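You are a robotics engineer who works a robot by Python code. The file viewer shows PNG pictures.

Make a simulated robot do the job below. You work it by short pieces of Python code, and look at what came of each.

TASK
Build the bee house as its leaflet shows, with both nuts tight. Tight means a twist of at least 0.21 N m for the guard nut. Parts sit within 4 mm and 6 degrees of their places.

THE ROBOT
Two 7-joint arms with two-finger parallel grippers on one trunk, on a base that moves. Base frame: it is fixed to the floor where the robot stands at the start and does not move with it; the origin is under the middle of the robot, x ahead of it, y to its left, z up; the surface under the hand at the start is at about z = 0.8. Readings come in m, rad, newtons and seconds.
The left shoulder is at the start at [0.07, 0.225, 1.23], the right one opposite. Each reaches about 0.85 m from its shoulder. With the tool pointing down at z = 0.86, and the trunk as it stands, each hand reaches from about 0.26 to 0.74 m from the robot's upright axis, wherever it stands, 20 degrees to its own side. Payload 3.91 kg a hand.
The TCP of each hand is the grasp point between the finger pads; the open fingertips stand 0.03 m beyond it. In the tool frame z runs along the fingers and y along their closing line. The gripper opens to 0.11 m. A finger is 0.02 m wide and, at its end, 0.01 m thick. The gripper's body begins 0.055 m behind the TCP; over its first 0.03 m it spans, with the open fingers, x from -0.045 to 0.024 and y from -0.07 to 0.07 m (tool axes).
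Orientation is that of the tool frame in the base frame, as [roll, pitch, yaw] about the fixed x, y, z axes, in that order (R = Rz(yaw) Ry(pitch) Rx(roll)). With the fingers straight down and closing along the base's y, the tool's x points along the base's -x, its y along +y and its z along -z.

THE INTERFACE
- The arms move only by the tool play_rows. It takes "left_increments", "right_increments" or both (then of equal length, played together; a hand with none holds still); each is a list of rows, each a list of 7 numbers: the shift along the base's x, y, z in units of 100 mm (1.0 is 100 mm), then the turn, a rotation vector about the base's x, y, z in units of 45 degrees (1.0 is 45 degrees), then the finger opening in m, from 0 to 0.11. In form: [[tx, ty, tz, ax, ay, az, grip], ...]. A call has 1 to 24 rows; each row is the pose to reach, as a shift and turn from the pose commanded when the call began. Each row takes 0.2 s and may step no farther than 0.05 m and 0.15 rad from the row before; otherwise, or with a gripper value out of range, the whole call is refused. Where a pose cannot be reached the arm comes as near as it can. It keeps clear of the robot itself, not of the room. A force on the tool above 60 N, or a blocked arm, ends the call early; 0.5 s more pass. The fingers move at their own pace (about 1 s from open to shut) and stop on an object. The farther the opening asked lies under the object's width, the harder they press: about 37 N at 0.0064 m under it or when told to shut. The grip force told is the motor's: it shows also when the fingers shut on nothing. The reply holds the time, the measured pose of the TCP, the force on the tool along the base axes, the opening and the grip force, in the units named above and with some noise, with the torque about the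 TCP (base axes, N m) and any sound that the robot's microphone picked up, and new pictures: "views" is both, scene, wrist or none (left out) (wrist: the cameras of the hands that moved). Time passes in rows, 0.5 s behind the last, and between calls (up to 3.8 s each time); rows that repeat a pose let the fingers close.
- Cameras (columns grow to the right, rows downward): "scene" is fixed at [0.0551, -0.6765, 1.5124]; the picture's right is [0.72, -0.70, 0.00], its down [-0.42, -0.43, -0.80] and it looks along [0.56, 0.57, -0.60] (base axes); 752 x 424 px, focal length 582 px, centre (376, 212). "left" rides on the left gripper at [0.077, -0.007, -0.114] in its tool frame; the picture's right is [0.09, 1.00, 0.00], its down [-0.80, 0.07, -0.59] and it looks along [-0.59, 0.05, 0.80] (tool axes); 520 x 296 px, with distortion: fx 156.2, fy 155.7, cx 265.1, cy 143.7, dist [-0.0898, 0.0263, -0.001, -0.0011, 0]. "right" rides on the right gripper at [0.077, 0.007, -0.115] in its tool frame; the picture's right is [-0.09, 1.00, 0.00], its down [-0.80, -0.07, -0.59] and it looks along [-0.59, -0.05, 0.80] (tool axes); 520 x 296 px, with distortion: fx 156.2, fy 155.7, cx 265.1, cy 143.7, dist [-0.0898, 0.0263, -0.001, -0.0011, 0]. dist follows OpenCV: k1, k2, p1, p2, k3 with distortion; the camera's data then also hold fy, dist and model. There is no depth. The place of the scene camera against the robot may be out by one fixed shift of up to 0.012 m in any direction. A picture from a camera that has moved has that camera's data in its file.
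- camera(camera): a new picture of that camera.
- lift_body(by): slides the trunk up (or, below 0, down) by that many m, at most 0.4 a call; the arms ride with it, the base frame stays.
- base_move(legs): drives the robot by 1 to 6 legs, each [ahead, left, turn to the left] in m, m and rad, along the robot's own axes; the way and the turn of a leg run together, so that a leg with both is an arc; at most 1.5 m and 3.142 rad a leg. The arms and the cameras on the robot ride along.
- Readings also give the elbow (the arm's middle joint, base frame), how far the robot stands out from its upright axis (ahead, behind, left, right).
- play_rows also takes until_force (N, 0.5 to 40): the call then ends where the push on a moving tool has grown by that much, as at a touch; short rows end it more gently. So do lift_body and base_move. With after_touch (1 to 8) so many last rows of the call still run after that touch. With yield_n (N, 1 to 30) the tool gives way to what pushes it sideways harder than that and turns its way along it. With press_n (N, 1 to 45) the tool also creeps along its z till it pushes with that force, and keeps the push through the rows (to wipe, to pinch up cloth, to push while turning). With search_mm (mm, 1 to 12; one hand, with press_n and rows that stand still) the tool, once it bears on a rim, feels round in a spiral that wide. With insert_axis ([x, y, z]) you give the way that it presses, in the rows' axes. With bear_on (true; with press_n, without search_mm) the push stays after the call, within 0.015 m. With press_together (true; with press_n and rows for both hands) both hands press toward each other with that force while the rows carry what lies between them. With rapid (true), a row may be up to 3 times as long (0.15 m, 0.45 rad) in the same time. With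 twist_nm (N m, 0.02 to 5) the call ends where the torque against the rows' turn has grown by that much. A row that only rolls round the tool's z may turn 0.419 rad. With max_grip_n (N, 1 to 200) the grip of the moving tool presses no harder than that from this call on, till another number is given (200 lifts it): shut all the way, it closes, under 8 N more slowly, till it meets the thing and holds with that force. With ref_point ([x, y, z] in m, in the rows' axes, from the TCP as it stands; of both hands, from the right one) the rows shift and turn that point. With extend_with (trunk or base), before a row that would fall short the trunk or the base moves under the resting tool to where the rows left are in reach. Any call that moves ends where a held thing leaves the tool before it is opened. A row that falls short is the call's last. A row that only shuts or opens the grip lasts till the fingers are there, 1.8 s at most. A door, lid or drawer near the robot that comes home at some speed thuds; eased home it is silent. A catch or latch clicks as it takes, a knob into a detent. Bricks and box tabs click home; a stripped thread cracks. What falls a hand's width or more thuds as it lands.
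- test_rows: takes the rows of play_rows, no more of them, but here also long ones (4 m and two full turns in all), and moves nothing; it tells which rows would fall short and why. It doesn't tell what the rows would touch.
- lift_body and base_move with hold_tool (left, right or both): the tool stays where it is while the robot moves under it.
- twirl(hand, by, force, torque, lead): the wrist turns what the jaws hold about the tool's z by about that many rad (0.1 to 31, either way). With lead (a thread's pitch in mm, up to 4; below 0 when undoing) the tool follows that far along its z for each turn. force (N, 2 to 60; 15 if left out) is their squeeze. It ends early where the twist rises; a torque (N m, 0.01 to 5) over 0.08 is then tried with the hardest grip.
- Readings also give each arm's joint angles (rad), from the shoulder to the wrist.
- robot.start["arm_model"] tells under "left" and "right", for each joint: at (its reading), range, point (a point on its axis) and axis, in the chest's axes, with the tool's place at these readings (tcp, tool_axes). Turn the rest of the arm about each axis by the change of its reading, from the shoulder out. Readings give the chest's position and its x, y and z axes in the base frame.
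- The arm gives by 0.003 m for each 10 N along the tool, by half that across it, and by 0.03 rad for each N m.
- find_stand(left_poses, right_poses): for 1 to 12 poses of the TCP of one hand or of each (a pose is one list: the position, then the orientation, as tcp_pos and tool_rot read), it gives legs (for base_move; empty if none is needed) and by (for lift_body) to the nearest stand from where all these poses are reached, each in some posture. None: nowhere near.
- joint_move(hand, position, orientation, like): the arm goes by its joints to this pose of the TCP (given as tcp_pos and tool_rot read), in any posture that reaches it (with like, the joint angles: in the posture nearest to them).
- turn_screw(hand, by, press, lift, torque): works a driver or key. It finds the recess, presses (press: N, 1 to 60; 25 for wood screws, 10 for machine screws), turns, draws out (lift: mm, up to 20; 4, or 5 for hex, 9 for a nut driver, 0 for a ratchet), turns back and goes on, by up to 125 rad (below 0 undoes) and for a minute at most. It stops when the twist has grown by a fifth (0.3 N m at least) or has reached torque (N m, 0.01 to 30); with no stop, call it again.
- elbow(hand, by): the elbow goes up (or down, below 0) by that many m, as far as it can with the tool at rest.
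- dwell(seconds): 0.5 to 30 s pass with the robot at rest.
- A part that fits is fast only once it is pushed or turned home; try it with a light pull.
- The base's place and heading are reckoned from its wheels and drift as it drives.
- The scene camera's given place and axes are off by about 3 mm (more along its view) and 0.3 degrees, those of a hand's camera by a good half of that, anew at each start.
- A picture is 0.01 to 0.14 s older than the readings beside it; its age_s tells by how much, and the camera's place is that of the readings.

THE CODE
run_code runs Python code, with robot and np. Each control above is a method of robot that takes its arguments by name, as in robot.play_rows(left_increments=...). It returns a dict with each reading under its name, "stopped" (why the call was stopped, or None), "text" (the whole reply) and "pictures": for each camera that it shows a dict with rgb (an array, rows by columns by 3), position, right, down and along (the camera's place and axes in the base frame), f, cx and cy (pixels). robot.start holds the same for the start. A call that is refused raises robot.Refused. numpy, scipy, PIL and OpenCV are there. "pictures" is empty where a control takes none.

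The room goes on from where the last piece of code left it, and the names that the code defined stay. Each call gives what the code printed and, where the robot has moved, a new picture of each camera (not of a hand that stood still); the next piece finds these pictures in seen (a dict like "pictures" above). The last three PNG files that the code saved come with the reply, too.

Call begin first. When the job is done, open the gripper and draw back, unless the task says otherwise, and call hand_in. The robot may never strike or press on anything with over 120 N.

Request:
begin()

```text
The code runs in /workdir/runs/start0.
t: 0.0
left_tcp_pos: [0.4563, 0.2015, 1.0709]
left_tool_rot: [-3.142, -0.002, 3.141]
left_contact_force: [0.0, -0.1, 0.8]
left_ft_torque: [0.03, 0.04, 0.01]
left_grip_width: 0.1099
left_grasp_force: 0.1
left_joint angles: [2.182, 0.77, -1.963, 1.934, -1.468, 0.405, 2.67]
left_elbow: [0.2627, 0.4226, 1.3543]
right_tcp_pos: [0.4844, -0.2394, 1.1071]
right_tool_rot: [3.141, 0.001, -3.139]
right_contact_force: [0.0, 0.2, -0.9]
right_ft_torque: [0.03, -0.02, 0.03]
right_grip_width: 0.1099
right_grasp_force: 0.1
right_joint angles: [-0.536, 2.527, 0.616, 1.861, -1.124, 0.684, 2.574]
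right_elbow: [0.2126, -0.3836, 1.436]
trunk travel left (down, up): [-0.725, 0.215]
robot x, y, heading: [-0.0043, 0.0035, 0.001]
stands out: [0.535, 0.265, 0.501, 0.461]
chest position: [0.0119, 0.0048, 1.2306]
chest axes: [[1.0, 0.0003, -0.0096], [-0.0004, 1.0, -0.005], [0.0096, 0.005, 0.9999]]
at 0 s; pictures: scene, right, left
```

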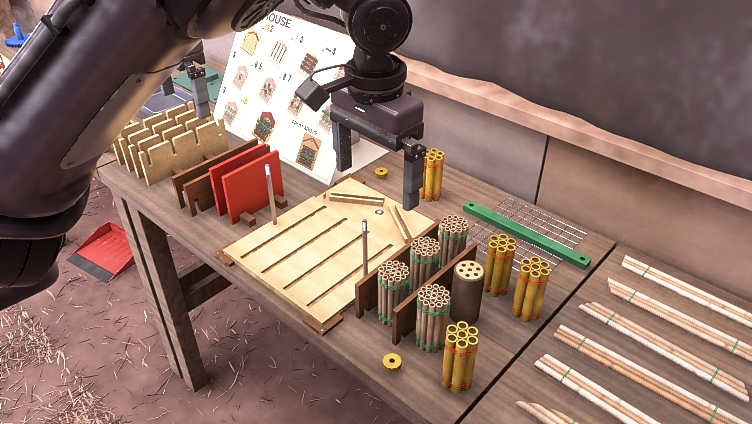

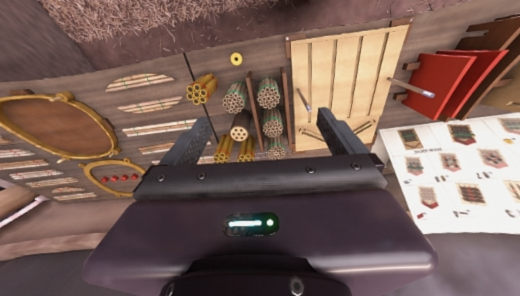

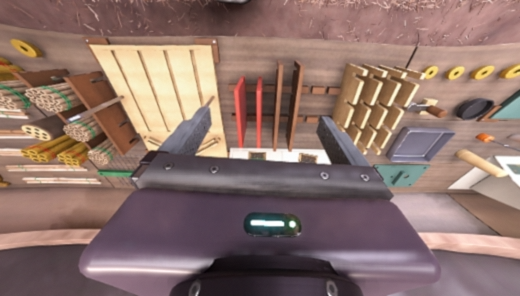

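```python
import numpy as np, cv2
from PIL import Image
print(robot.start.keys())
for k,p in robot.start['pictures'].items():
    print(k,{a:b for a,b in p.items() if a!='rgb'})
print(robot.start['arm_model'])
def save(img,name,scale=1,crop=None):
    if crop is not None:
        x0,y0,x1,y1=crop; img=img[y0:y1,x0:x1]
    if scale!=1: img=cv2.resize(img,None,fx=scale,fy=scale,interpolation=cv2.INTER_CUBIC)
    Image.fromarray(np.ascontiguousarray(img)).save(name)
S0=robot.start['pictures']
save(S0['scene']['rgb'],'a.png',5,(200,0,400,190))
save(S0['scene']['rgb'],'b.png',4,(320,130,640,420))
save(S0['scene']['rgb'],'c.png',4,(90,80,400,350))
```

```text
dict_keys(['stopped', 'text', 't', 'left_tcp_pos', 'left_tool_rot', 'left_contact_force', 'left_ft_torque', 'left_grip_width', 'left_grasp_force', 'left_joint angles', 'left_elbow', 'right_tcp_pos', 'right_tool_rot', 'right_contact_force', 'right_ft_torque', 'right_grip_width', 'right_grasp_force', 'right_joint angles', 'right_elbow', 'trunk travel left (down, up)', 'robot x, y, heading', 'stands out', 'chest position', 'chest axes', 'pictures', 'arm_model'])
scene {'position': array([ 0.0551, -0.6765,  1.5124]), 'right': array([ 0.7156, -0.6985,  0.    ]), 'down': array([-0.4223, -0.4326, -0.7966]), 'along': array([ 0.5564,  0.57  , -0.6045]), 'f': 582.5, 'cx': 376.0, 'cy': 212.0, 'age_s': 0.098}
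right {'position': array([ 0.4046, -0.2326,  1.2219]), 'right': array([0.0872, 0.9962, 0.    ]), 'down': array([ 0.8013, -0.0701,  0.5941]), 'along': array([ 0.5918, -0.0517, -0.8044]), 'f': 156.2, 'cx': 265.1, 'cy': 143.7, 'fy': 155.7, 'dist': array([-0.0898,  0.0263, -0.001 , -0.0011,  0.    ]), 'model': 'radial', 'age_s': 0.034}
left {'position': array([0.3783, 0.1952, 1.189 ]), 'right': array([-8.830e-02,  9.961e-01, -5.000e-04]), 'down': array([0.7999, 0.0713, 0.5959]), 'along': array([ 0.5935,  0.0521, -0.803 ]), 'f': 156.2, 'cx': 265.1, 'cy': 143.7, 'fy': 155.7, 'dist': array([-0.0898,  0.0263, -0.001 , -0.0011,  0.    ]), 'model': 'radial', 'age_s': 0.055}
{'left': {'at': [2.18201, 0.76969, -1.96402, 1.9333, -1.46747, 0.40561, 2.67], 'range': [[-1.15192, 2.96706], [-0.40143, 2.56563], [-2.56563, 2.56563], [0.03491, 2.51327], [-1.46608, 1.46608], [-2.00713, 2.00713], [-3.00197, 3.00197]], 'point': [[0.0582, 0.1488, 0.0009], [0.0582, 0.2188, 0.0013], [0.1108, 0.2812, 0.0392], [0.2484, 0.4137, 0.1288], [0.4043, 0.175, 0.1102], [0.432, 0.1891, 0.042], [0.433, 0.1897, -0.013]], 'axis': [[0.0, -1.0, -0.005], [-0.5817, -0.0041, 0.8134], [-0.5841, -0.6938, -0.4212], [0.3204, 0.2797, -0.905], [-0.8106, -0.4133, -0.4147], [-0.4544, 0.8908, 0.0004], [-0.0194, -0.0104, 0.9998]], 'slides': [False, False, False, False, False, False, False], 'tcp': [0.4357, 0.1911, -0.148], 'tool_axes': [[-0.9998, -0.0001, -0.0194], [-0.0003, 0.9999, 0.0104], [0.0194, 0.0104, -0.9998]]}, 'right': {'at': [-0.53669, 2.52724, 0.61697, 1.86, -1.12434, 0.68417, 2.57506], 'range': [[-1.15192, 2.96706], [-0.40143, 2.56563], [-2.56563, 2.56563], [0.03491, 2.51327], [-1.46608, 1.46608], [-2.00713, 2.00713], [-3.00197, 3.00197]], 'point': [[0.0583, -0.1612, -0.0006], [0.0583, -0.2312, -0.001], [0.0952, -0.2834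, 0.0623], [0.199, -0.3957, 0.2076], [0.4169, -0.2277, 0.1306], [0.458, -0.2525, 0.073], [0.459, -0.2519, 0.018]], 'axis': [[0.0, -1.0, -0.005], [-0.8643, -0.0026, 0.503], [0.4111, -0.58, 0.7033], [-0.2636, 0.663, 0.7007], [0.6429, -0.4209, 0.64], [0.535, 0.8447, 0.0181], [0.0185, 0.0097, -0.9998]], 'slides': [False, False, False, False, False, False, False], 'tcp': [0.4615, -0.2506, -0.117], 'tool_axes': [[-0.9998, -0.0017, -0.0186], [-0.0019, 1.0, 0.0097], [0.0185, 0.0097, -0.9998]]}}
at 0 s; pictures: a.png, b.png, c.png
```

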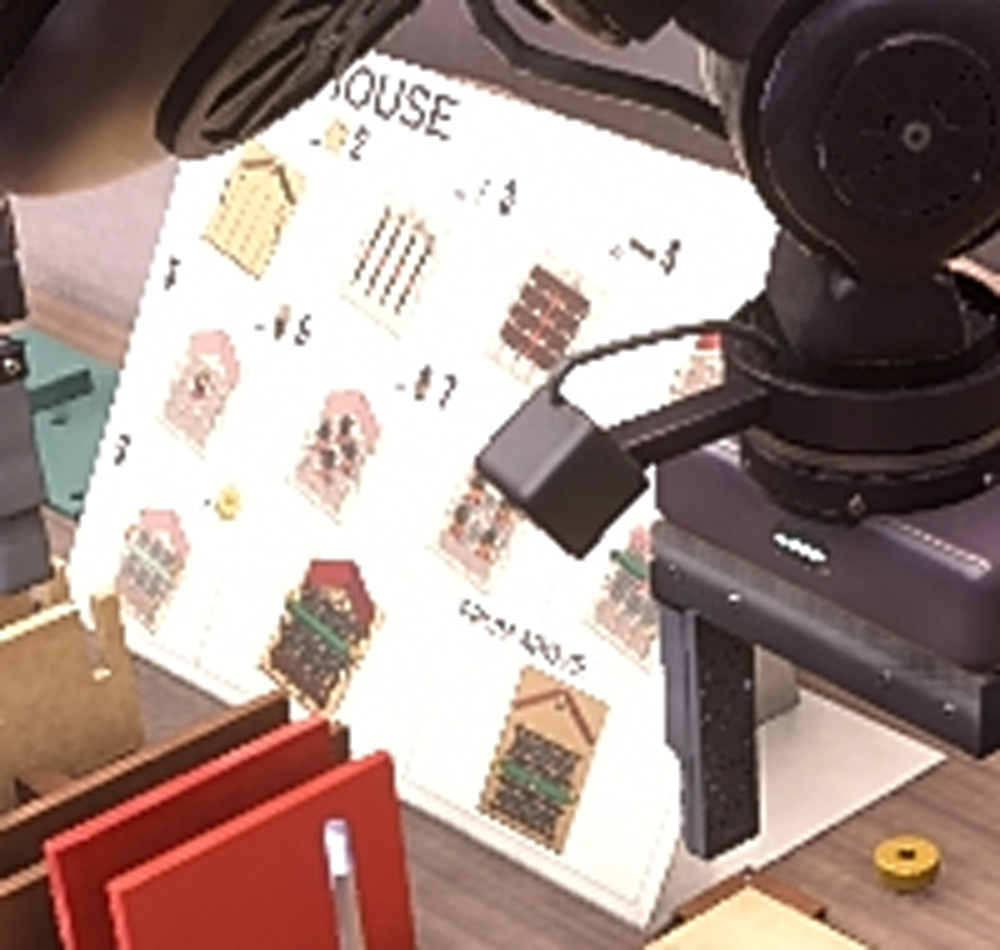

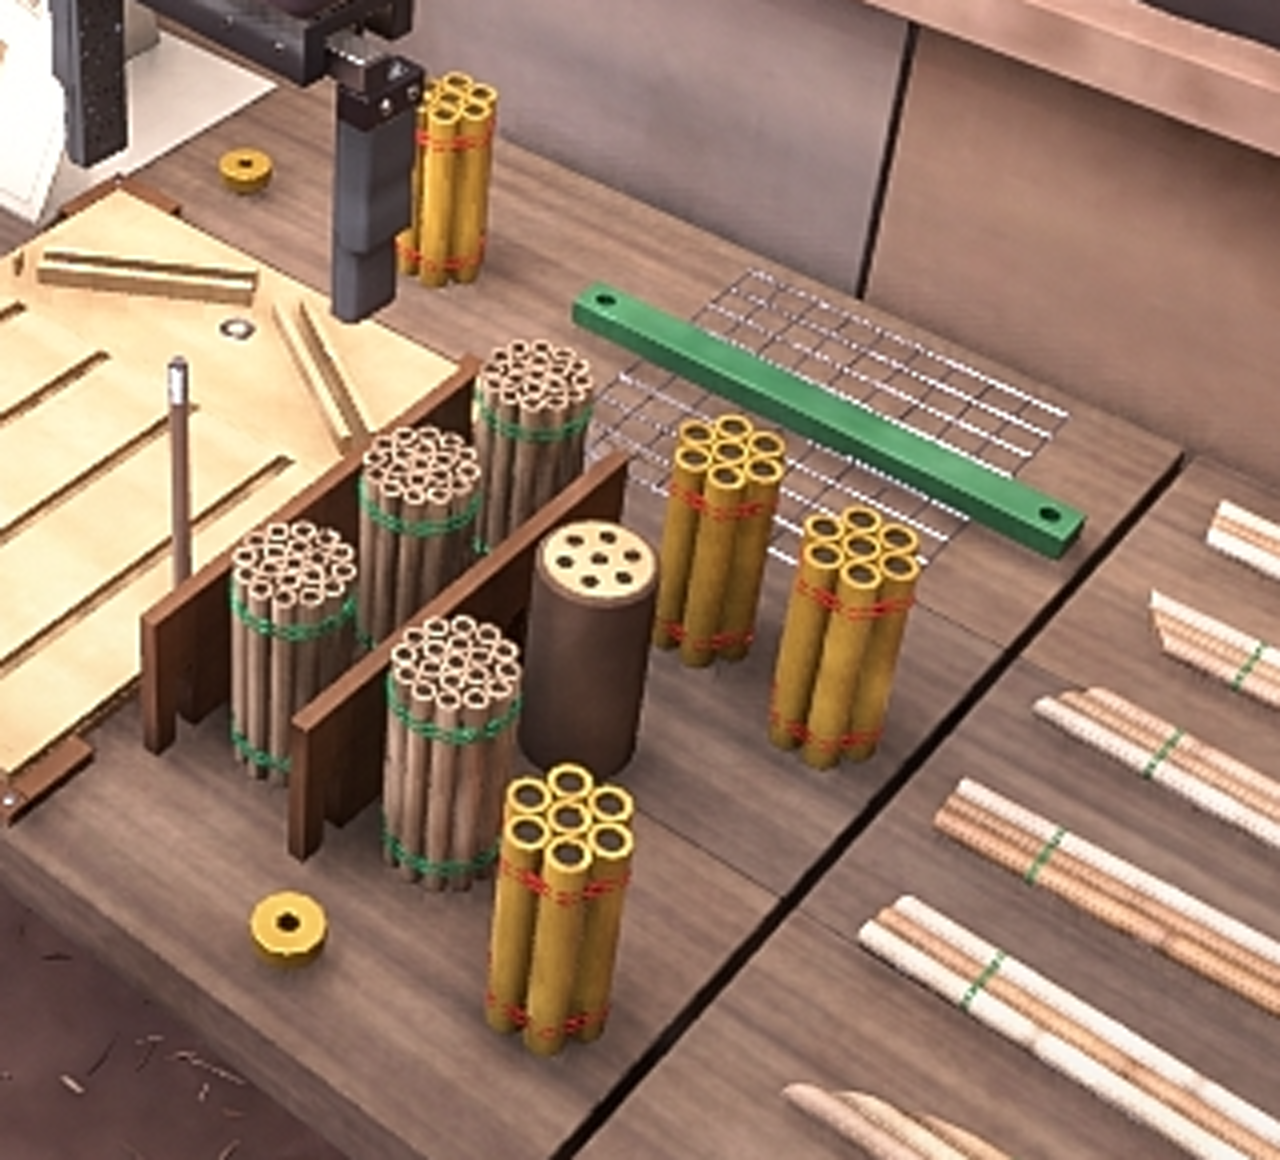

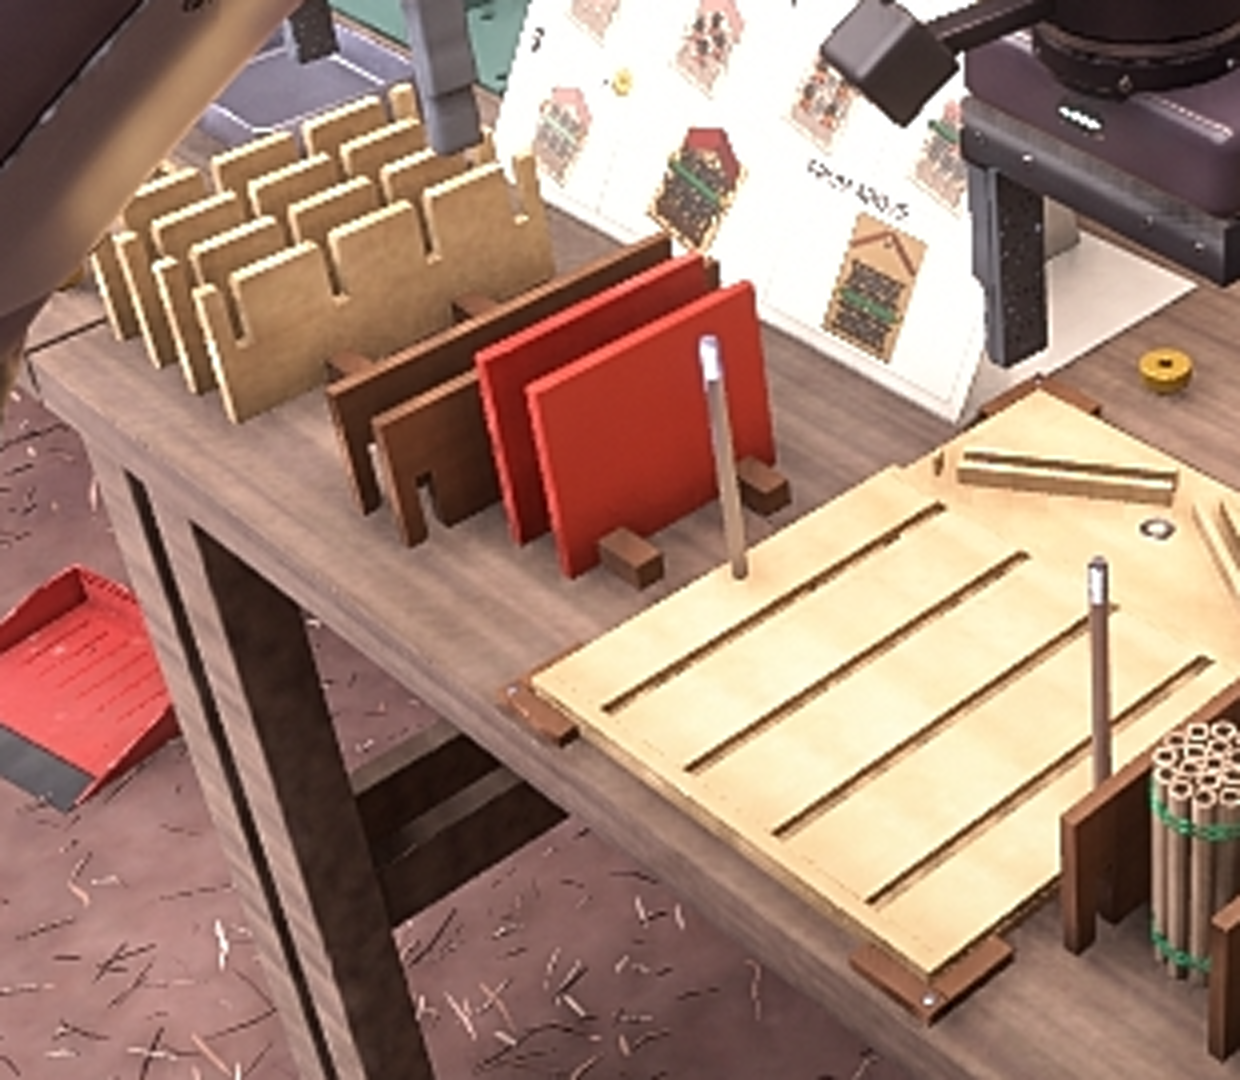

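```python
from scipy.spatial.transform import Rotation as Rot
np.set_printoptions(precision=4,suppress=True,linewidth=160)
def camR(p): return np.array([p['right'],p['down'],p['along']],float)
def camK(p): return np.array([[p['f'],0,p['cx']],[0,p.get('fy',p['f']),p['cy']],[0,0,1.]])
def camD(p): return np.array(p.get('dist',np.zeros(5)),float)
def proj(p,X):
    X=np.atleast_2d(np.array(X,float))
    c=(X-p['position'])@camR(p).T
    x=c[:,0]/c[:,2]; y=c[:,1]/c[:,2]
    k1,k2,p1,p2,k3=camD(p); r2=x*x+y*y
    rad=1+k1*r2+k2*r2**2+k3*r2**3
    xd=x*rad+2*p1*x*y+p2*(r2+2*x*x); yd=y*rad+p1*(r2+2*y*y)+2*p2*x*y
    return np.stack([p['f']*xd+p['cx'],p.get('fy',p['f'])*yd+p['cy']],1)
def ray(p,uv):
    uv=np.atleast_2d(np.array(uv,float))
    n=cv2.undistortPointsIter(uv.reshape(-1,1,2),camK(p),camD(p),None,None,(3,100,1e-9)).reshape(-1,2)
    d=np.c_[n,np.ones(len(n))]@camR(p)
    return d/np.linalg.norm(d,axis=1,keepdims=True)
def onz(p,uv,z):
    d=ray(p,uv); t=(z-p['position'][2])/d[:,2]
    return p['position']+d*t[:,None]
def tri(obs):
    A=np.zeros((3,3)); b=np.zeros(3)
    for p,uv in obs:
        d=ray(p,uv)[0]; M=np.eye(3)-np.outer(d,d); A+=M; b+=M@p['position']
    X=np.linalg.solve(A,b)
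    return X,[np.round(proj(p,X)[0]-uv,1) for p,uv in obs]
sc=S0['scene']
for n,uv in dict(leafBR=(329,185),leafBL=(214,120),boardNL=(223,250),boardNR=(322,323),boardFL=(350,177),nut1=(392,362),nut2=(381,172),upr=(149,185),red=(232,224),tableN=(97,168),tableN2=(430,423),tableF=(615,243)).items():
    print(n,onz(sc,uv,0.8))
def ortho(p,z,x0,x1,y0,y1,res=0.001):
    # image: up=+x, right=-y
    xs=np.arange(x1,x0,-res); ys=np.arange(y1,y0,-res)
    Y,X=np.meshgrid(ys,xs)
    P=np.stack([X.ravel(),Y.ravel(),np.full(X.size,z)],1)
    uv=proj(p,P).astype(np.float32)
    c=(P-p['position'])@camR(p).T
    bad=(c[:,2]<=0)|((c[:,0]**2+c[:,1]**2)>9*c[:,2]**2)
    uv[bad]=-100
    return cv2.remap(p['rgb'],uv[:,0].reshape(X.shape),uv[:,1].reshape(X.shape),cv2.INTER_CUBIC)
def gridon(im,x0,x1,y0,y1,res,step=0.05,col=(0,255,255)):
    im=im.copy()
    for x in np.arange(np.ceil(x0/step-1e-9)*step,x1+1e-9,step):
        r=int(round((x1-x)/res)); cv2.line(im,(0,r),(12,r),col,1); cv2.putText(im,'%.3f'%x,(14,r+4),0,0.4,col,1)
        for y in np.arange(np.ceil(y0/step-1e-9)*step,y1+1e-9,step):
            c=int(round((y1-y)/res)); cv2.drawMarker(im,(c,r),col,cv2.MARKER_CROSS,5,1)
    for y in np.arange(np.ceil(y0/step-1e-9)*step,y1+1e-9,step):
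        c=int(round((y1-y)/res)); cv2.line(im,(c,0),(c,12),col,1); cv2.putText(im,'%.3f'%y,(c-20,24),0,0.4,col,1)
    return im
def og(p,z,x0,x1,y0,y1,res=0.001,step=0.05): return gridon(ortho(p,z,x0,x1,y0,y1,res),x0,x1,y0,y1,res,step)
save(og(sc,0.8,0.25,0.9,-0.55,0.55,0.0008),'a.png')
save(og(S0['left'],0.8,0.25,0.9,-0.55,0.55,0.0008),'b.png')
save(og(S0['right'],0.8,0.25,0.9,-0.55,0.55,0.0008),'c.png')
```

```text
leafBR [[0.7056 0.1349 0.8   ]]
leafBL [[0.6862 0.5626 0.8   ]]
boardNL [[0.425  0.1105 0.8   ]]
boardNR [[ 0.4409 -0.1562  0.8   ]]
boardFL [[0.7588 0.1262 0.8   ]]
nut1 [[ 0.4663 -0.2899  0.8   ]]
nut2 [[0.8216 0.0928 0.8   ]]
upr [[0.428  0.4058 0.8   ]]
red [[0.4805 0.1654 0.8   ]]
tableN [[0.3765 0.5501 0.8   ]]
tableN2 [[ 0.4298 -0.3985  0.8   ]]
tableF [[ 0.9664 -0.3898  0.8   ]]
at 0 s; pictures: a.png, b.png, c.png
```

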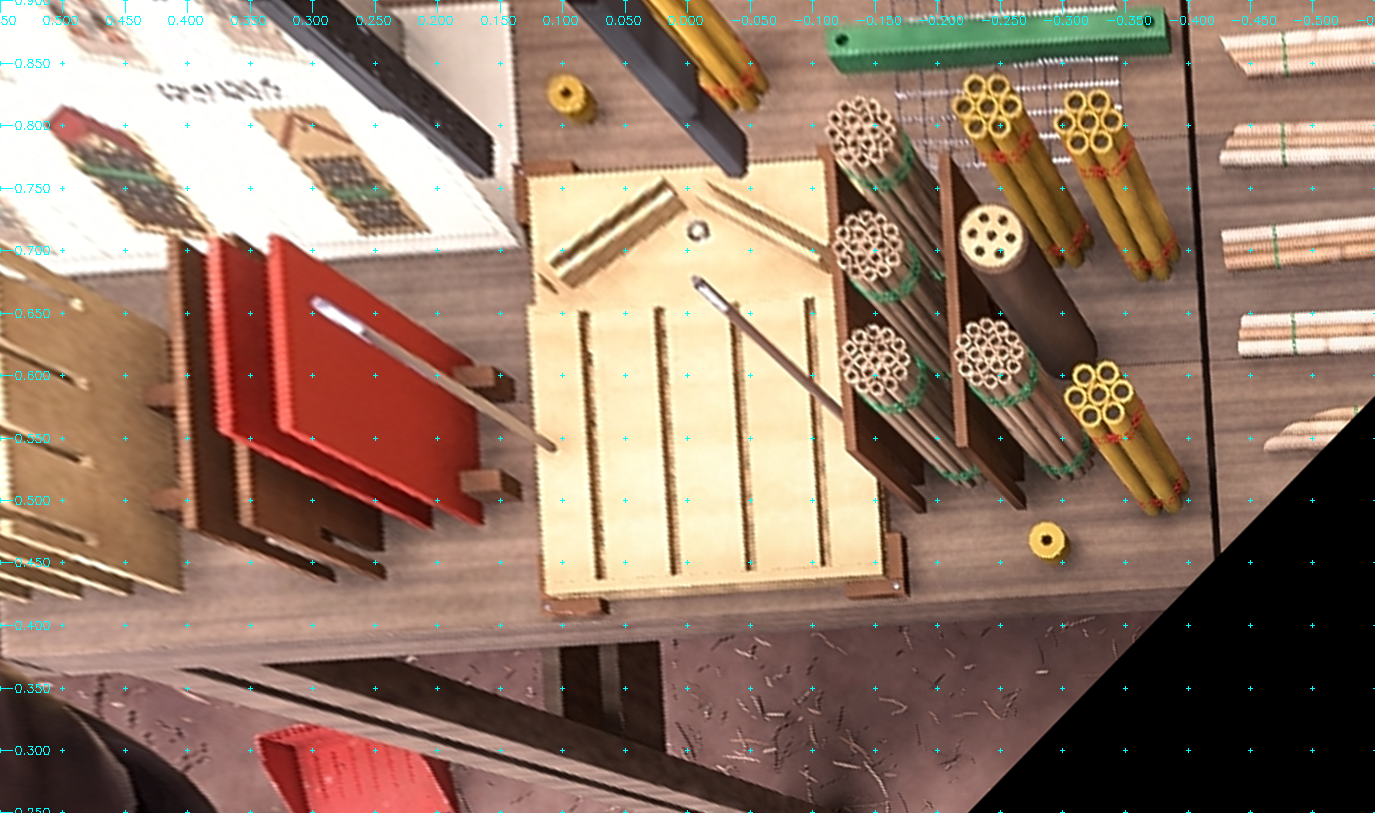

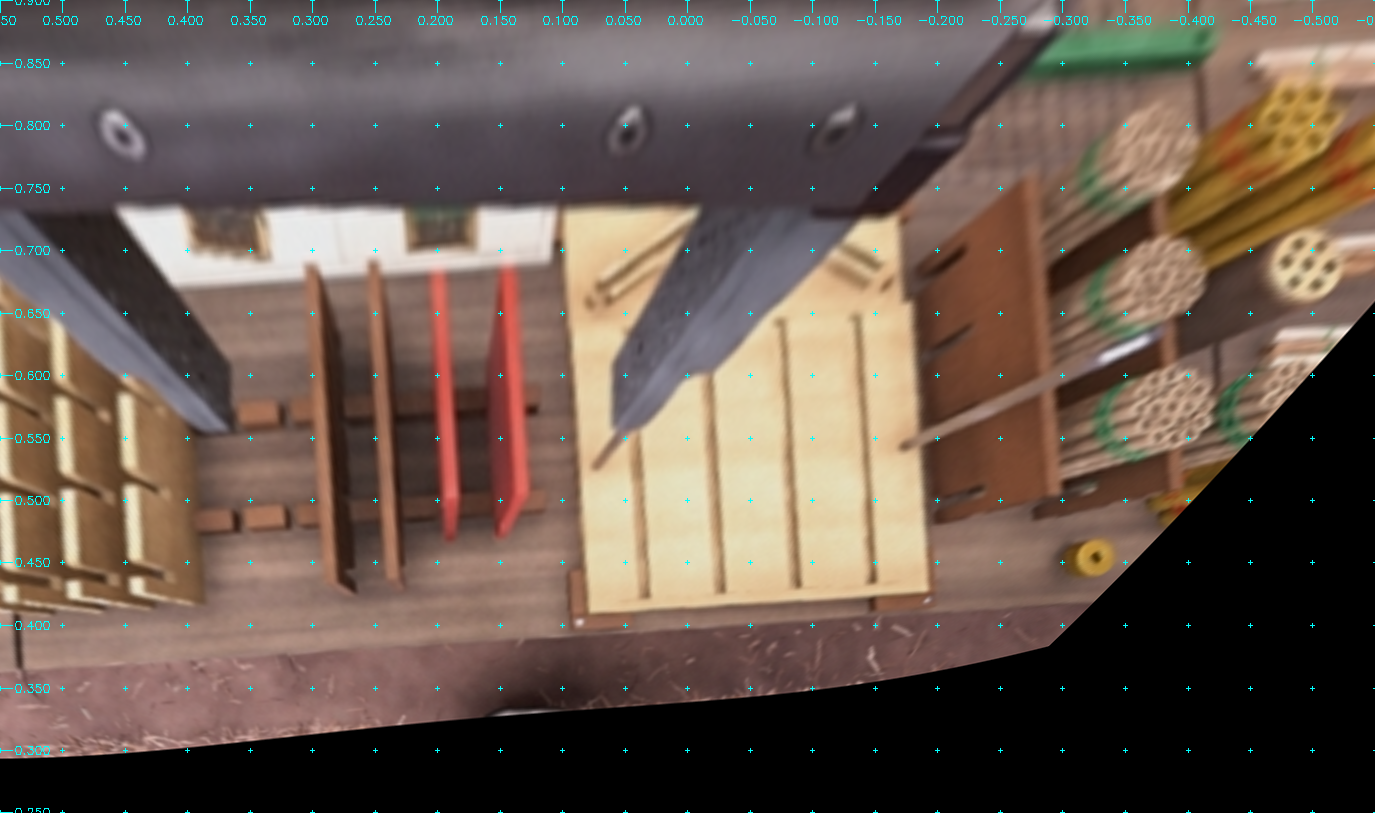

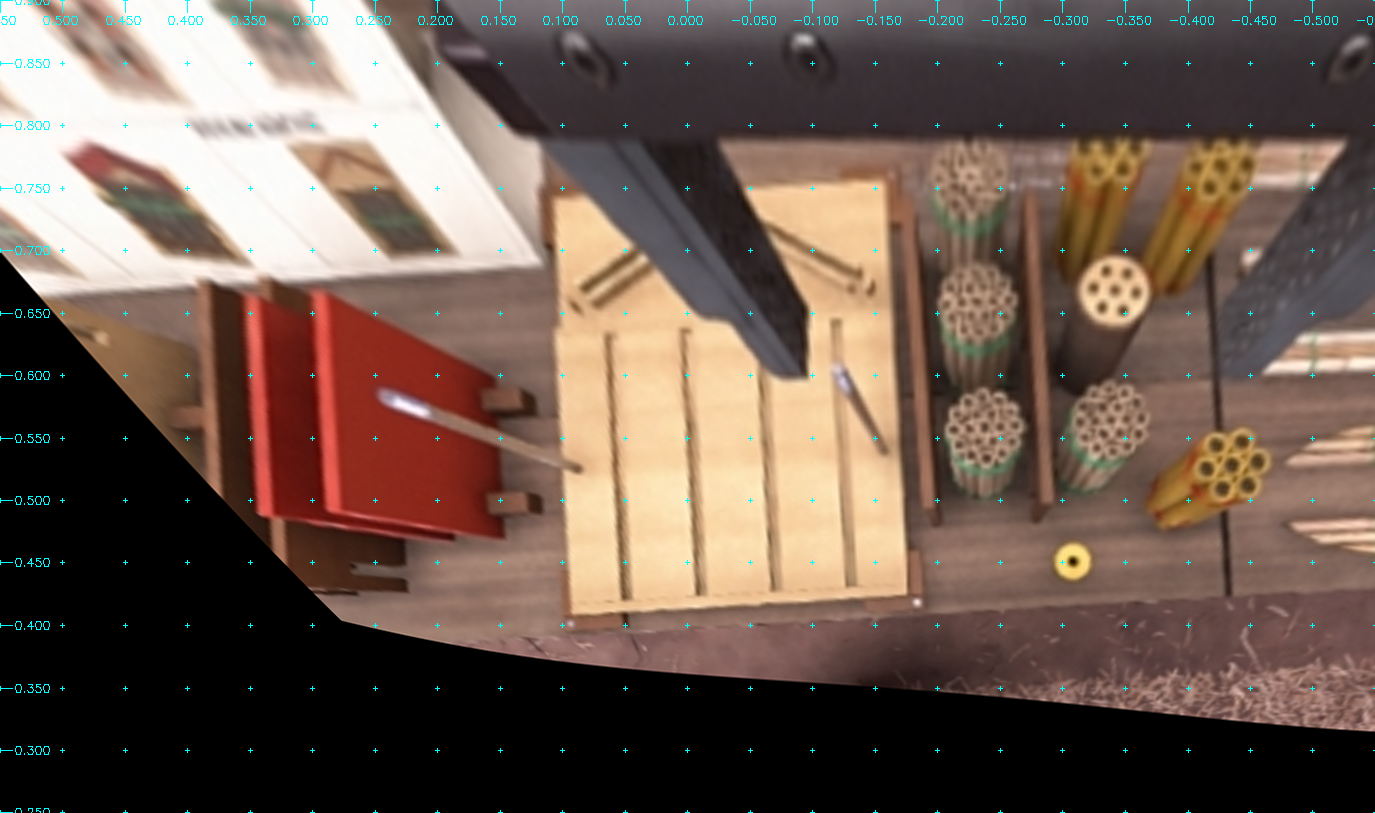

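```python
ST=dict(robot.start)
LOG=[]
def upd(r):
    global ST
    for k,v in r.items():
        if k not in('pictures',): ST[k]=v
    return r
R0=np.diag([-1.,1,-1])
def Rz(d): return Rot.from_euler('z',d,degrees=True).as_matrix()
def Ry(d): return Rot.from_euler('y',d,degrees=True).as_matrix()
def Rx(d): return Rot.from_euler('x',d,degrees=True).as_matrix()
def ori(yaw=0,tilt=0,roll=0): return Rz(yaw)@Ry(-tilt)@Rx(roll)@R0
def pos(h): return np.array(ST[h+'_tcp_pos'],float)
def rot(h): return Rot.from_euler('xyz',ST[h+'_tool_rot']).as_matrix()
def frc(h): return np.array(ST[h+'_contact_force'],float)
def trq(h): return np.array(ST[h+'_ft_torque'],float)
GR={'left':0.11,'right':0.11}
def ypr(R):
    return Rot.from_matrix(R@R0.T).as_euler('ZYX',degrees=True)*np.array([1,-1,1])
def brief(h,r=None):
    print(h,'t',ST['t'],'p',pos(h),'ytr',np.round(ypr(rot(h)),2),'F',frc(h),'T',trq(h),'w',ST[h+'_grip_width'],'gf',ST[h+'_grasp_force'],'stop',ST.get('stopped'))
def mkrows(dp,rv,g,step=0.03,astep=0.12,n=None):
    if n is None: n=int(max(1,np.ceil(np.linalg.norm(dp)/step-1e-9),np.ceil(np.linalg.norm(rv)/astep-1e-9)))
    return [list(np.r_[dp*10*(i+1)/n,rv/(np.pi/4)*(i+1)/n,g]) for i in range(n)]
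def play(h,rows,**kw):
    r=robot.play_rows(**{h+'_increments':[[float(a) for a in x] for x in rows]},**kw); upd(r); GR[h]=rows[-1][6]
    return r
def extra(r):
    keep=[l for l in r['text'].split('\n') if not any(l.startswith(s) for s in('t:','left_','right_','trunk travel','robot x','stands out','chest '))]
    if keep: print('  >>',' | '.join(keep))
def move(h,p=None,R=None,g=None,step=0.03,astep=0.12,hold=0,quiet=False,**kw):
    if g is None: g=GR[h]
    p=pos(h) if p is None else np.array(p,float)
    R=rot(h) if R is None else R
    for it in range(6):
        dp=p-pos(h); rv=Rot.from_matrix(R@rot(h).T).as_rotvec()
        rows=mkrows(dp,rv,g,step,astep); rows+= [rows[-1]]*hold
        r=play(h,rows[:24],**kw)
        if r['stopped'] or len(rows)<=24: break
    if not quiet or r['stopped']: brief(h); extra(r)
    return r
def rel(h,dp=(0,0,0),rv=(0,0,0),g=None,step=0.03,astep=0.12,hold=0,quiet=False,n=None,**kw):
    if g is None: g=GR[h]
    rows=mkrows(np.array(dp,float),np.radians(np.array(rv,float)),g,step,astep,n); rows+=[rows[-1]]*hold
    r=play(h,rows,**kw)
    if not quiet: brief(h); extra(r)
    return r
def test(h,poses):
    rows=[]
    for p,R in poses:
        dp=np.array(p)-pos(h); rv=Rot.from_matrix(R@rot(h).T).as_rotvec()
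        rows.append([float(a) for a in np.r_[dp*10,rv/(np.pi/4),GR[h]]])
    r=robot.test_rows(**{h+'_increments':rows}); print(r['text']); return r
PICS={}
def snap(c,name=None):
    r=robot.camera(camera=c); upd(r); p=r['pictures'][c]
    if c!='scene': p['tcp']=pos(c); p['R']=rot(c)
    if name: PICS[name]=p
    return p
test('left',[([0.52,0.30,1.10],ori(0,45))])
test('right',[([0.40,-0.35,1.15],ori(0,0))])
# leaflet plane from the scene picture
print(tri([(sc,(329,185)),(S0['right'],(410,236))]))
```

```text
every row is in reach
every row is in reach
(array([ 0.2954, -0.3436,  1.2509]), [array([-26.3, -18. ]), array([70.1, 19.2])])
at 0 s; pictures: scene
```

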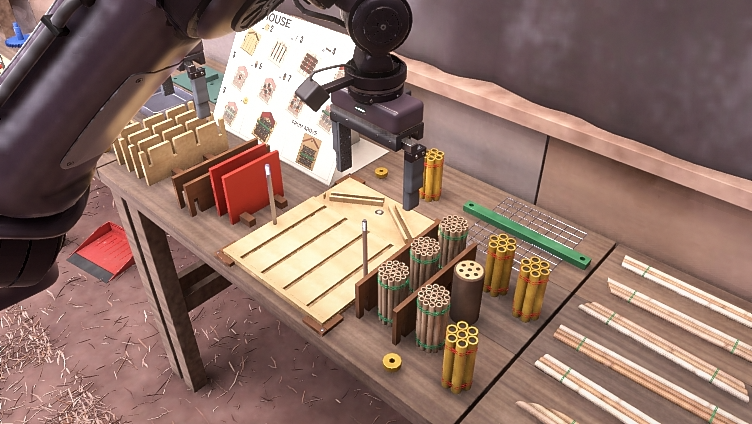

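```python
move('left',[0.55,0.32,1.10],ori(0,45))
p=snap('left','leaf1')
save(p['rgb'][::-1,::-1],'a.png',3)
```

```text
left t 2.5 p [0.5482 0.3197 1.1006] ytr [-0.03 45.09 -0.03] F [ 0.1 -1.4  0.3] T [-0.02  0.    0.02] w 0.1099 gf 0.1 stop None
  >> left joints allow a turn about the tool's z of: [5.236, -0.698]
at 3 s; pictures: scene, left, a.png
```

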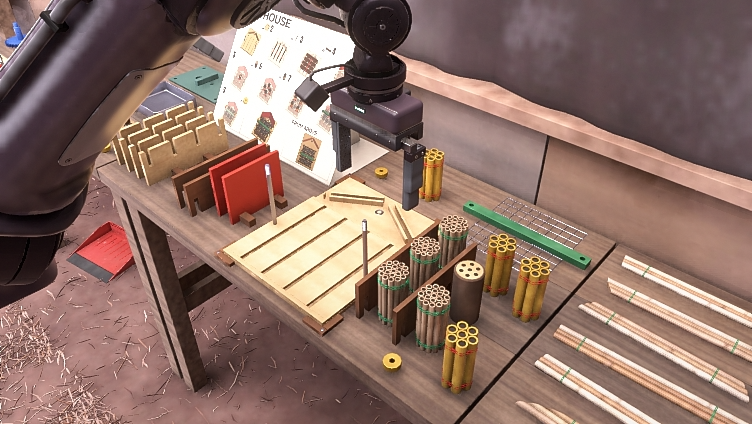

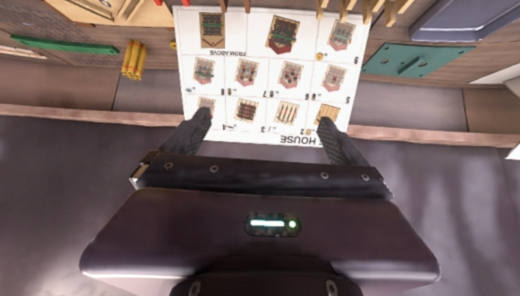

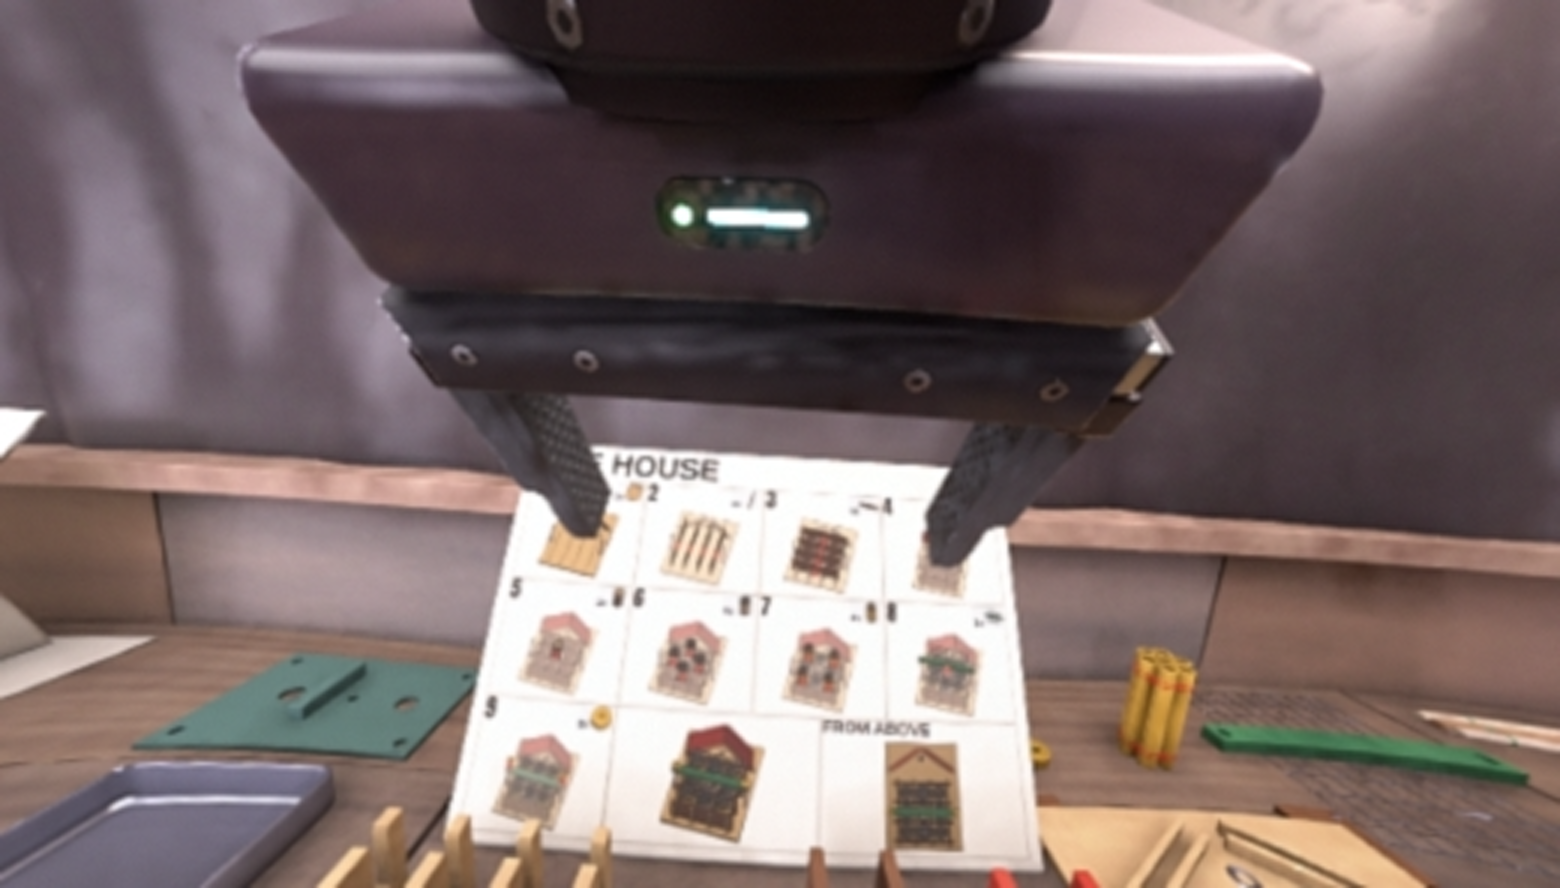

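```python
L=PICS['leaf1']
def fl(u,v,s=3): return (519.5-(u+.5)/s, 295.5-(v+.5)/s)
pts=[]
for a,b in [((289,23.5),fl(712,469)),((245.4,100.2),fl(601,717)),((329,185),fl(1042,870)),((267,26.8),fl(635,492)),((256.5,64.5),fl(618,598))]:
    X,e=tri([(sc,a),(L,b)]); print(X,e); pts.append(X)
pts=np.array(pts); c=pts.mean(0); n=np.linalg.svd(pts-c)[2][2]; 
if n[2]<0:n=-n
print(c,n,np.degrees(np.arcsin(n[2])))
LEAF=(c,n)
for uv in [fl(440,845),fl(1042,870),fl(995,470),fl(530,445)]:
    d=ray(L,uv)[0]; t=(c-L['position'])@n/(d@n); print(L['position']+t*d)
```

```text
[0.8168 0.3809 1.0565] [array([0.4, 2.4]), array([0.5, 1.9])]
[0.7066 0.4356 0.887 ] [array([-1. ,  2.4]), array([-0.5,  3.1])]
[0.686  0.1158 0.8133] [array([-1.5,  2.2]), array([0.7, 3.4])]
[0.8007 0.4454 1.0353] [array([0.5, 2.9]), array([0.6, 2.4])]
[0.7554 0.4419 0.9583] [array([-0.3,  2.9]), array([0.1, 2.8])]
[0.7531 0.3639 0.9501] [-0.8471 -0.061   0.5279] 31.86072044825702
[0.6521 0.5299 0.8072]
[0.6828 0.1152 0.8085]
[0.8422 0.1212 1.065 ]
[0.8098 0.5465 1.0623]
at 3 s; pictures: none, as the robot has not moved
```

```python
def planeimg(p,O,ex,ey,w,h,res):
    us=np.arange(0,w,res); vs=np.arange(0,h,res)
    U,V=np.meshgrid(us,vs)
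    P=O+U.ravel()[:,None]*ex+V.ravel()[:,None]*ey
    uv=proj(p,P).astype(np.float32)
    c=(P-p['position'])@camR(p).T
    uv[(c[:,2]<=0)|((c[:,0]**2+c[:,1]**2)>9*c[:,2]**2)]=-100
    return cv2.remap(p['rgb'],uv[:,0].reshape(U.shape),uv[:,1].reshape(U.shape),cv2.INTER_LANCZOS4)
lc,ln=LEAF
lex=np.cross([0,0,1],ln); lex/=np.linalg.norm(lex); 
if lex[1]>0: lex=-lex
ley=np.cross(lex,ln); 
if ley[2]>0: ley=-ley
LO=np.array([0.8098,0.5465,1.0623])
def multi(c,n=4):
    ps=[snap(c) for i in range(n)]
    p=dict(ps[-1]); p['rgb']=np.mean([q['rgb'].astype(float) for q in ps],0).round().astype(np.uint8)
    for k in('position','right','down','along'): p[k]=np.mean([q[k] for q in ps],0)
    return p
for i,y in enumerate([0.43,0.23]):
    tp=np.array([0.735+(0.3639-y)*0.072,y,1.055]); print((tp-lc)@ln)
    move('left',tp,ori(4,45))
    p=multi('left'); PICS['leaf%d'%(i+2)]=p
    save(planeimg(p,LO+lex*(0.0 if i==0 else 0.18),lex,ley,0.26,0.31,0.00025),'ab'[i]+'.png')
```

```text
0.07070084154198586
left t 4.7 p [0.7304 0.4308 1.0572] ytr [ 3.87 45.21  0.15] F [-0.8  0.  -0.1] T [-0.02  0.01  0.03] w 0.1099 gf 0.0 stop None
  >> left joints allow a turn about the tool's z of: [5.236, -1.222]
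0.07069693741002724
left t 6.6 p [0.7448 0.2289 1.054 ] ytr [ 4.33 44.92 -0.21] F [ 0.2  0.5 -0.4] T [0.02 0.   0.02] w 0.1099 gf 0.0 stop None
  >> left joints allow a turn about the tool's z of: [5.585, -3.84]
at 7 s; pictures: scene, left, a.png, b.png
```

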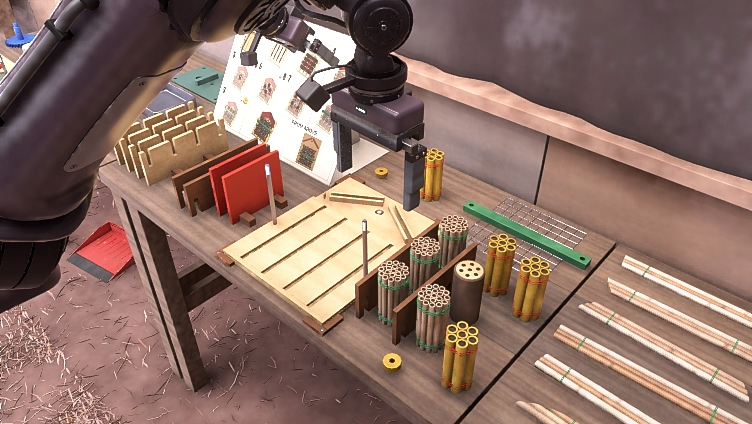

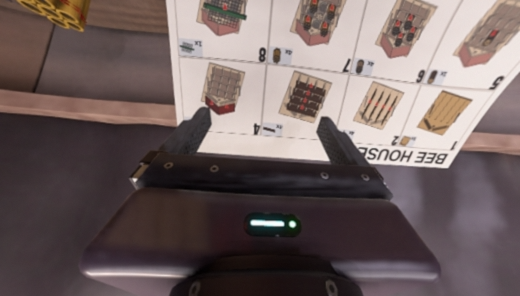

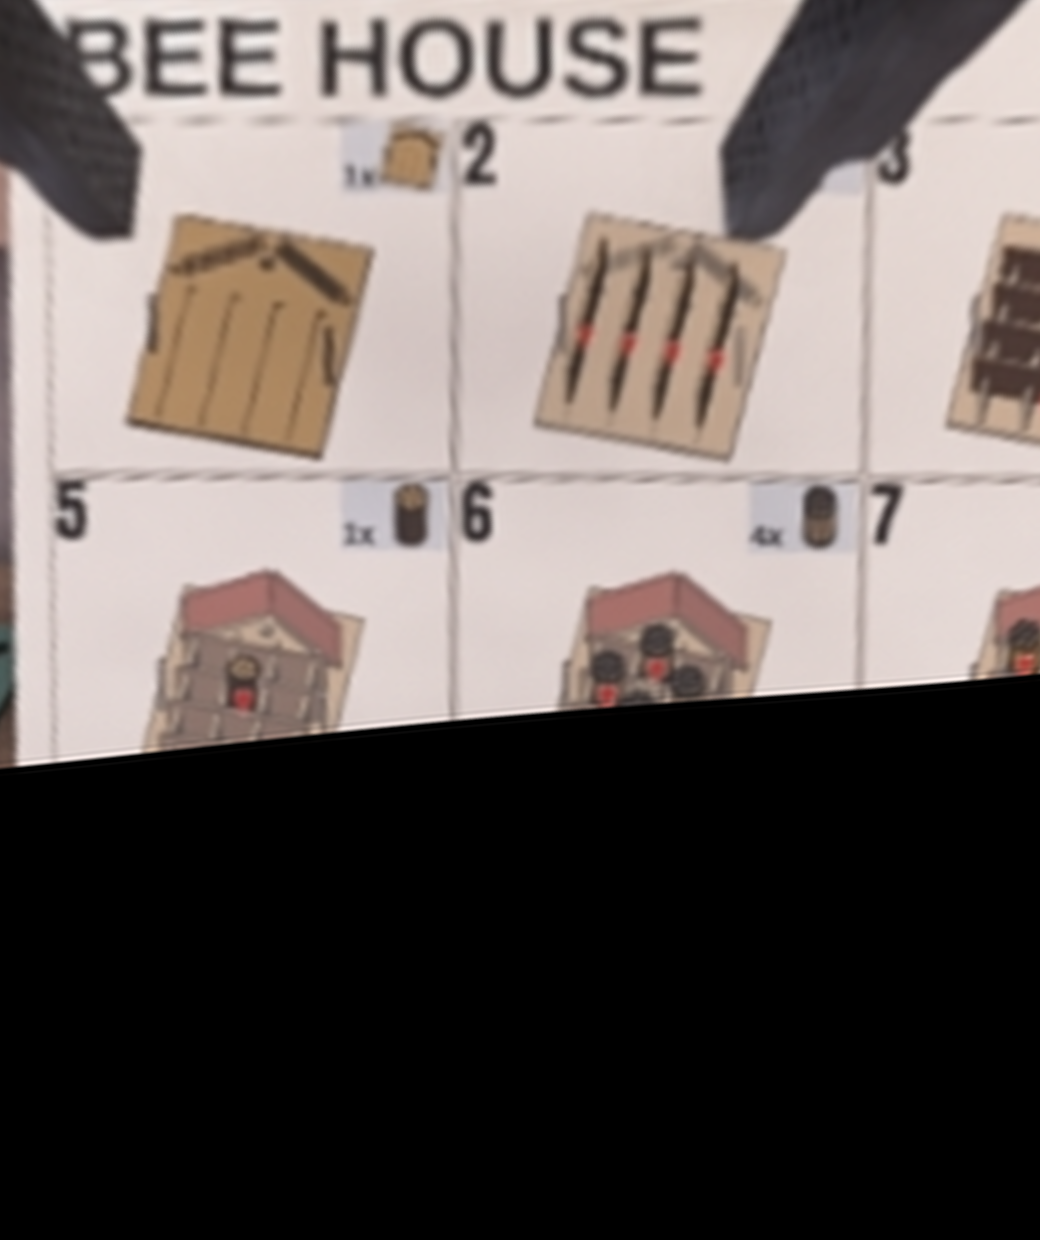

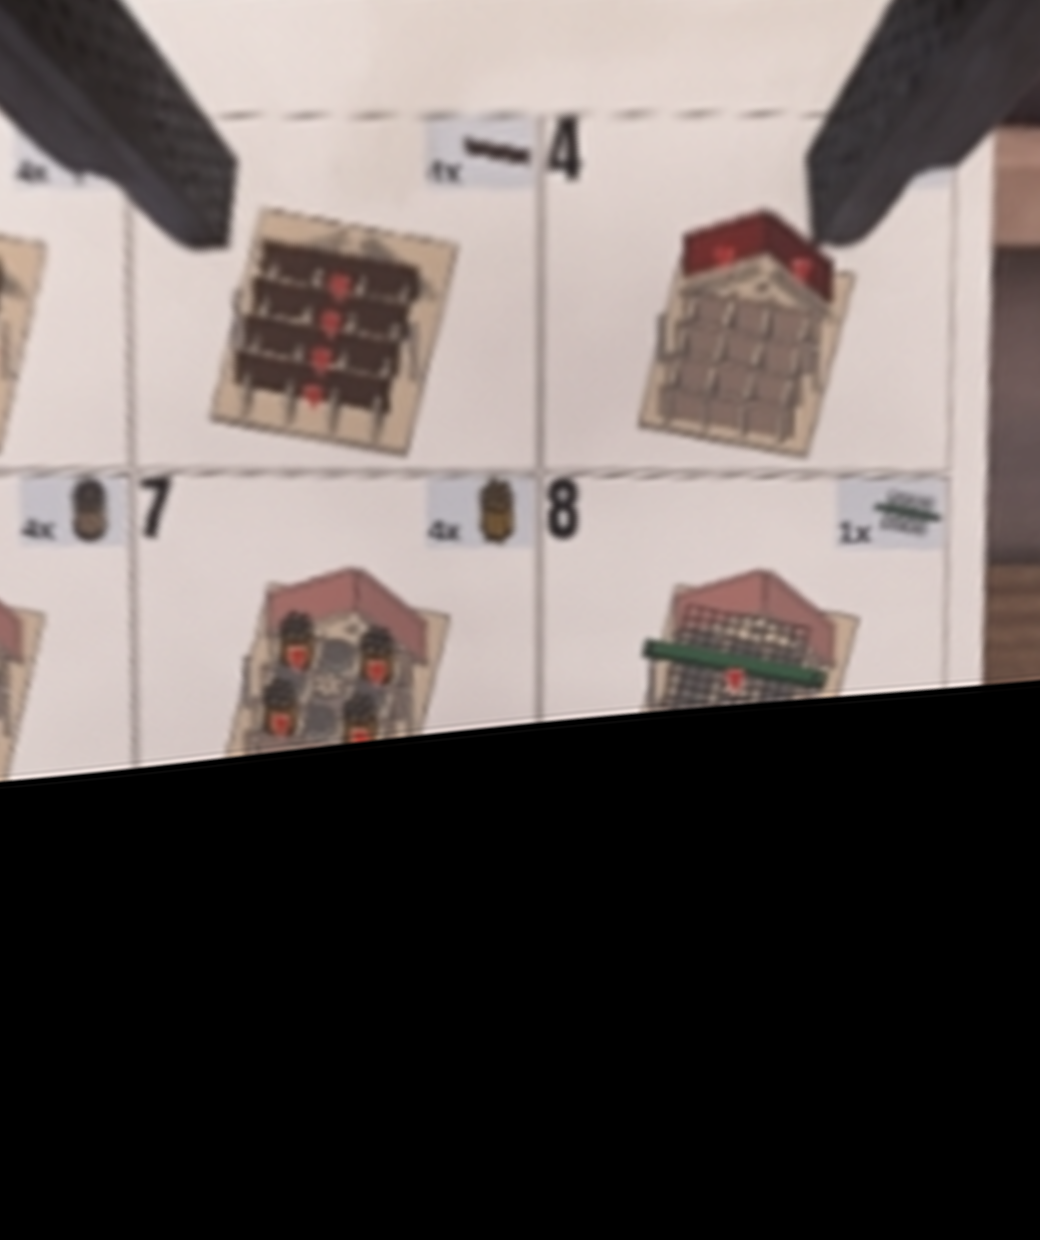

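```python
print(ST['left_joint angles'],ST['left_elbow'])
for i,y in enumerate([0.23,0.43]):
    tp=np.array([0.685+(0.3639-y)*0.072,y,0.985]); print((tp-lc)@ln)
    move('left',tp,ori(4,33))
    p=multi('left'); PICS['leaf%d'%(i+4)]=p
    save(planeimg(p,LO+lex*(0.0 if i==1 else 0.18)+ley*0.1,lex,ley,0.26,0.21,0.0002),'ab'[i]+'.png')
print(ST['left_joint angles'],ST['left_elbow'])
```

```text
[1.885, 0.597, -2.012, 1.321, -0.822, -0.257, 2.356] [0.3182, 0.3817, 1.3008]
0.07610411451207387
left t 7.5 p [0.6955 0.2321 0.9867] ytr [ 4.04 32.89 -0.15] F [ 0.4 -0.6  0.3] T [0.   0.01 0.03] w 0.1099 gf 0.1 stop None
  >> left joints allow a turn about the tool's z of: [5.585, -0.873]
0.0761080186440325
left t 9.5 p [0.6795 0.4292 0.9846] ytr [ 3.76 33.17  0.15] F [-0.3  0.1  0.9] T [ 0.   -0.01 -0.01] w 0.1099 gf 0.0 stop None
  >> left joints allow a turn about the tool's z of: [5.236, -1.222]
[1.841, 0.977, -2.079, 1.297, -0.796, -0.023, 1.997] [0.2484, 0.4634, 1.2713]
at 9 s; pictures: scene, left, a.png, b.png
```

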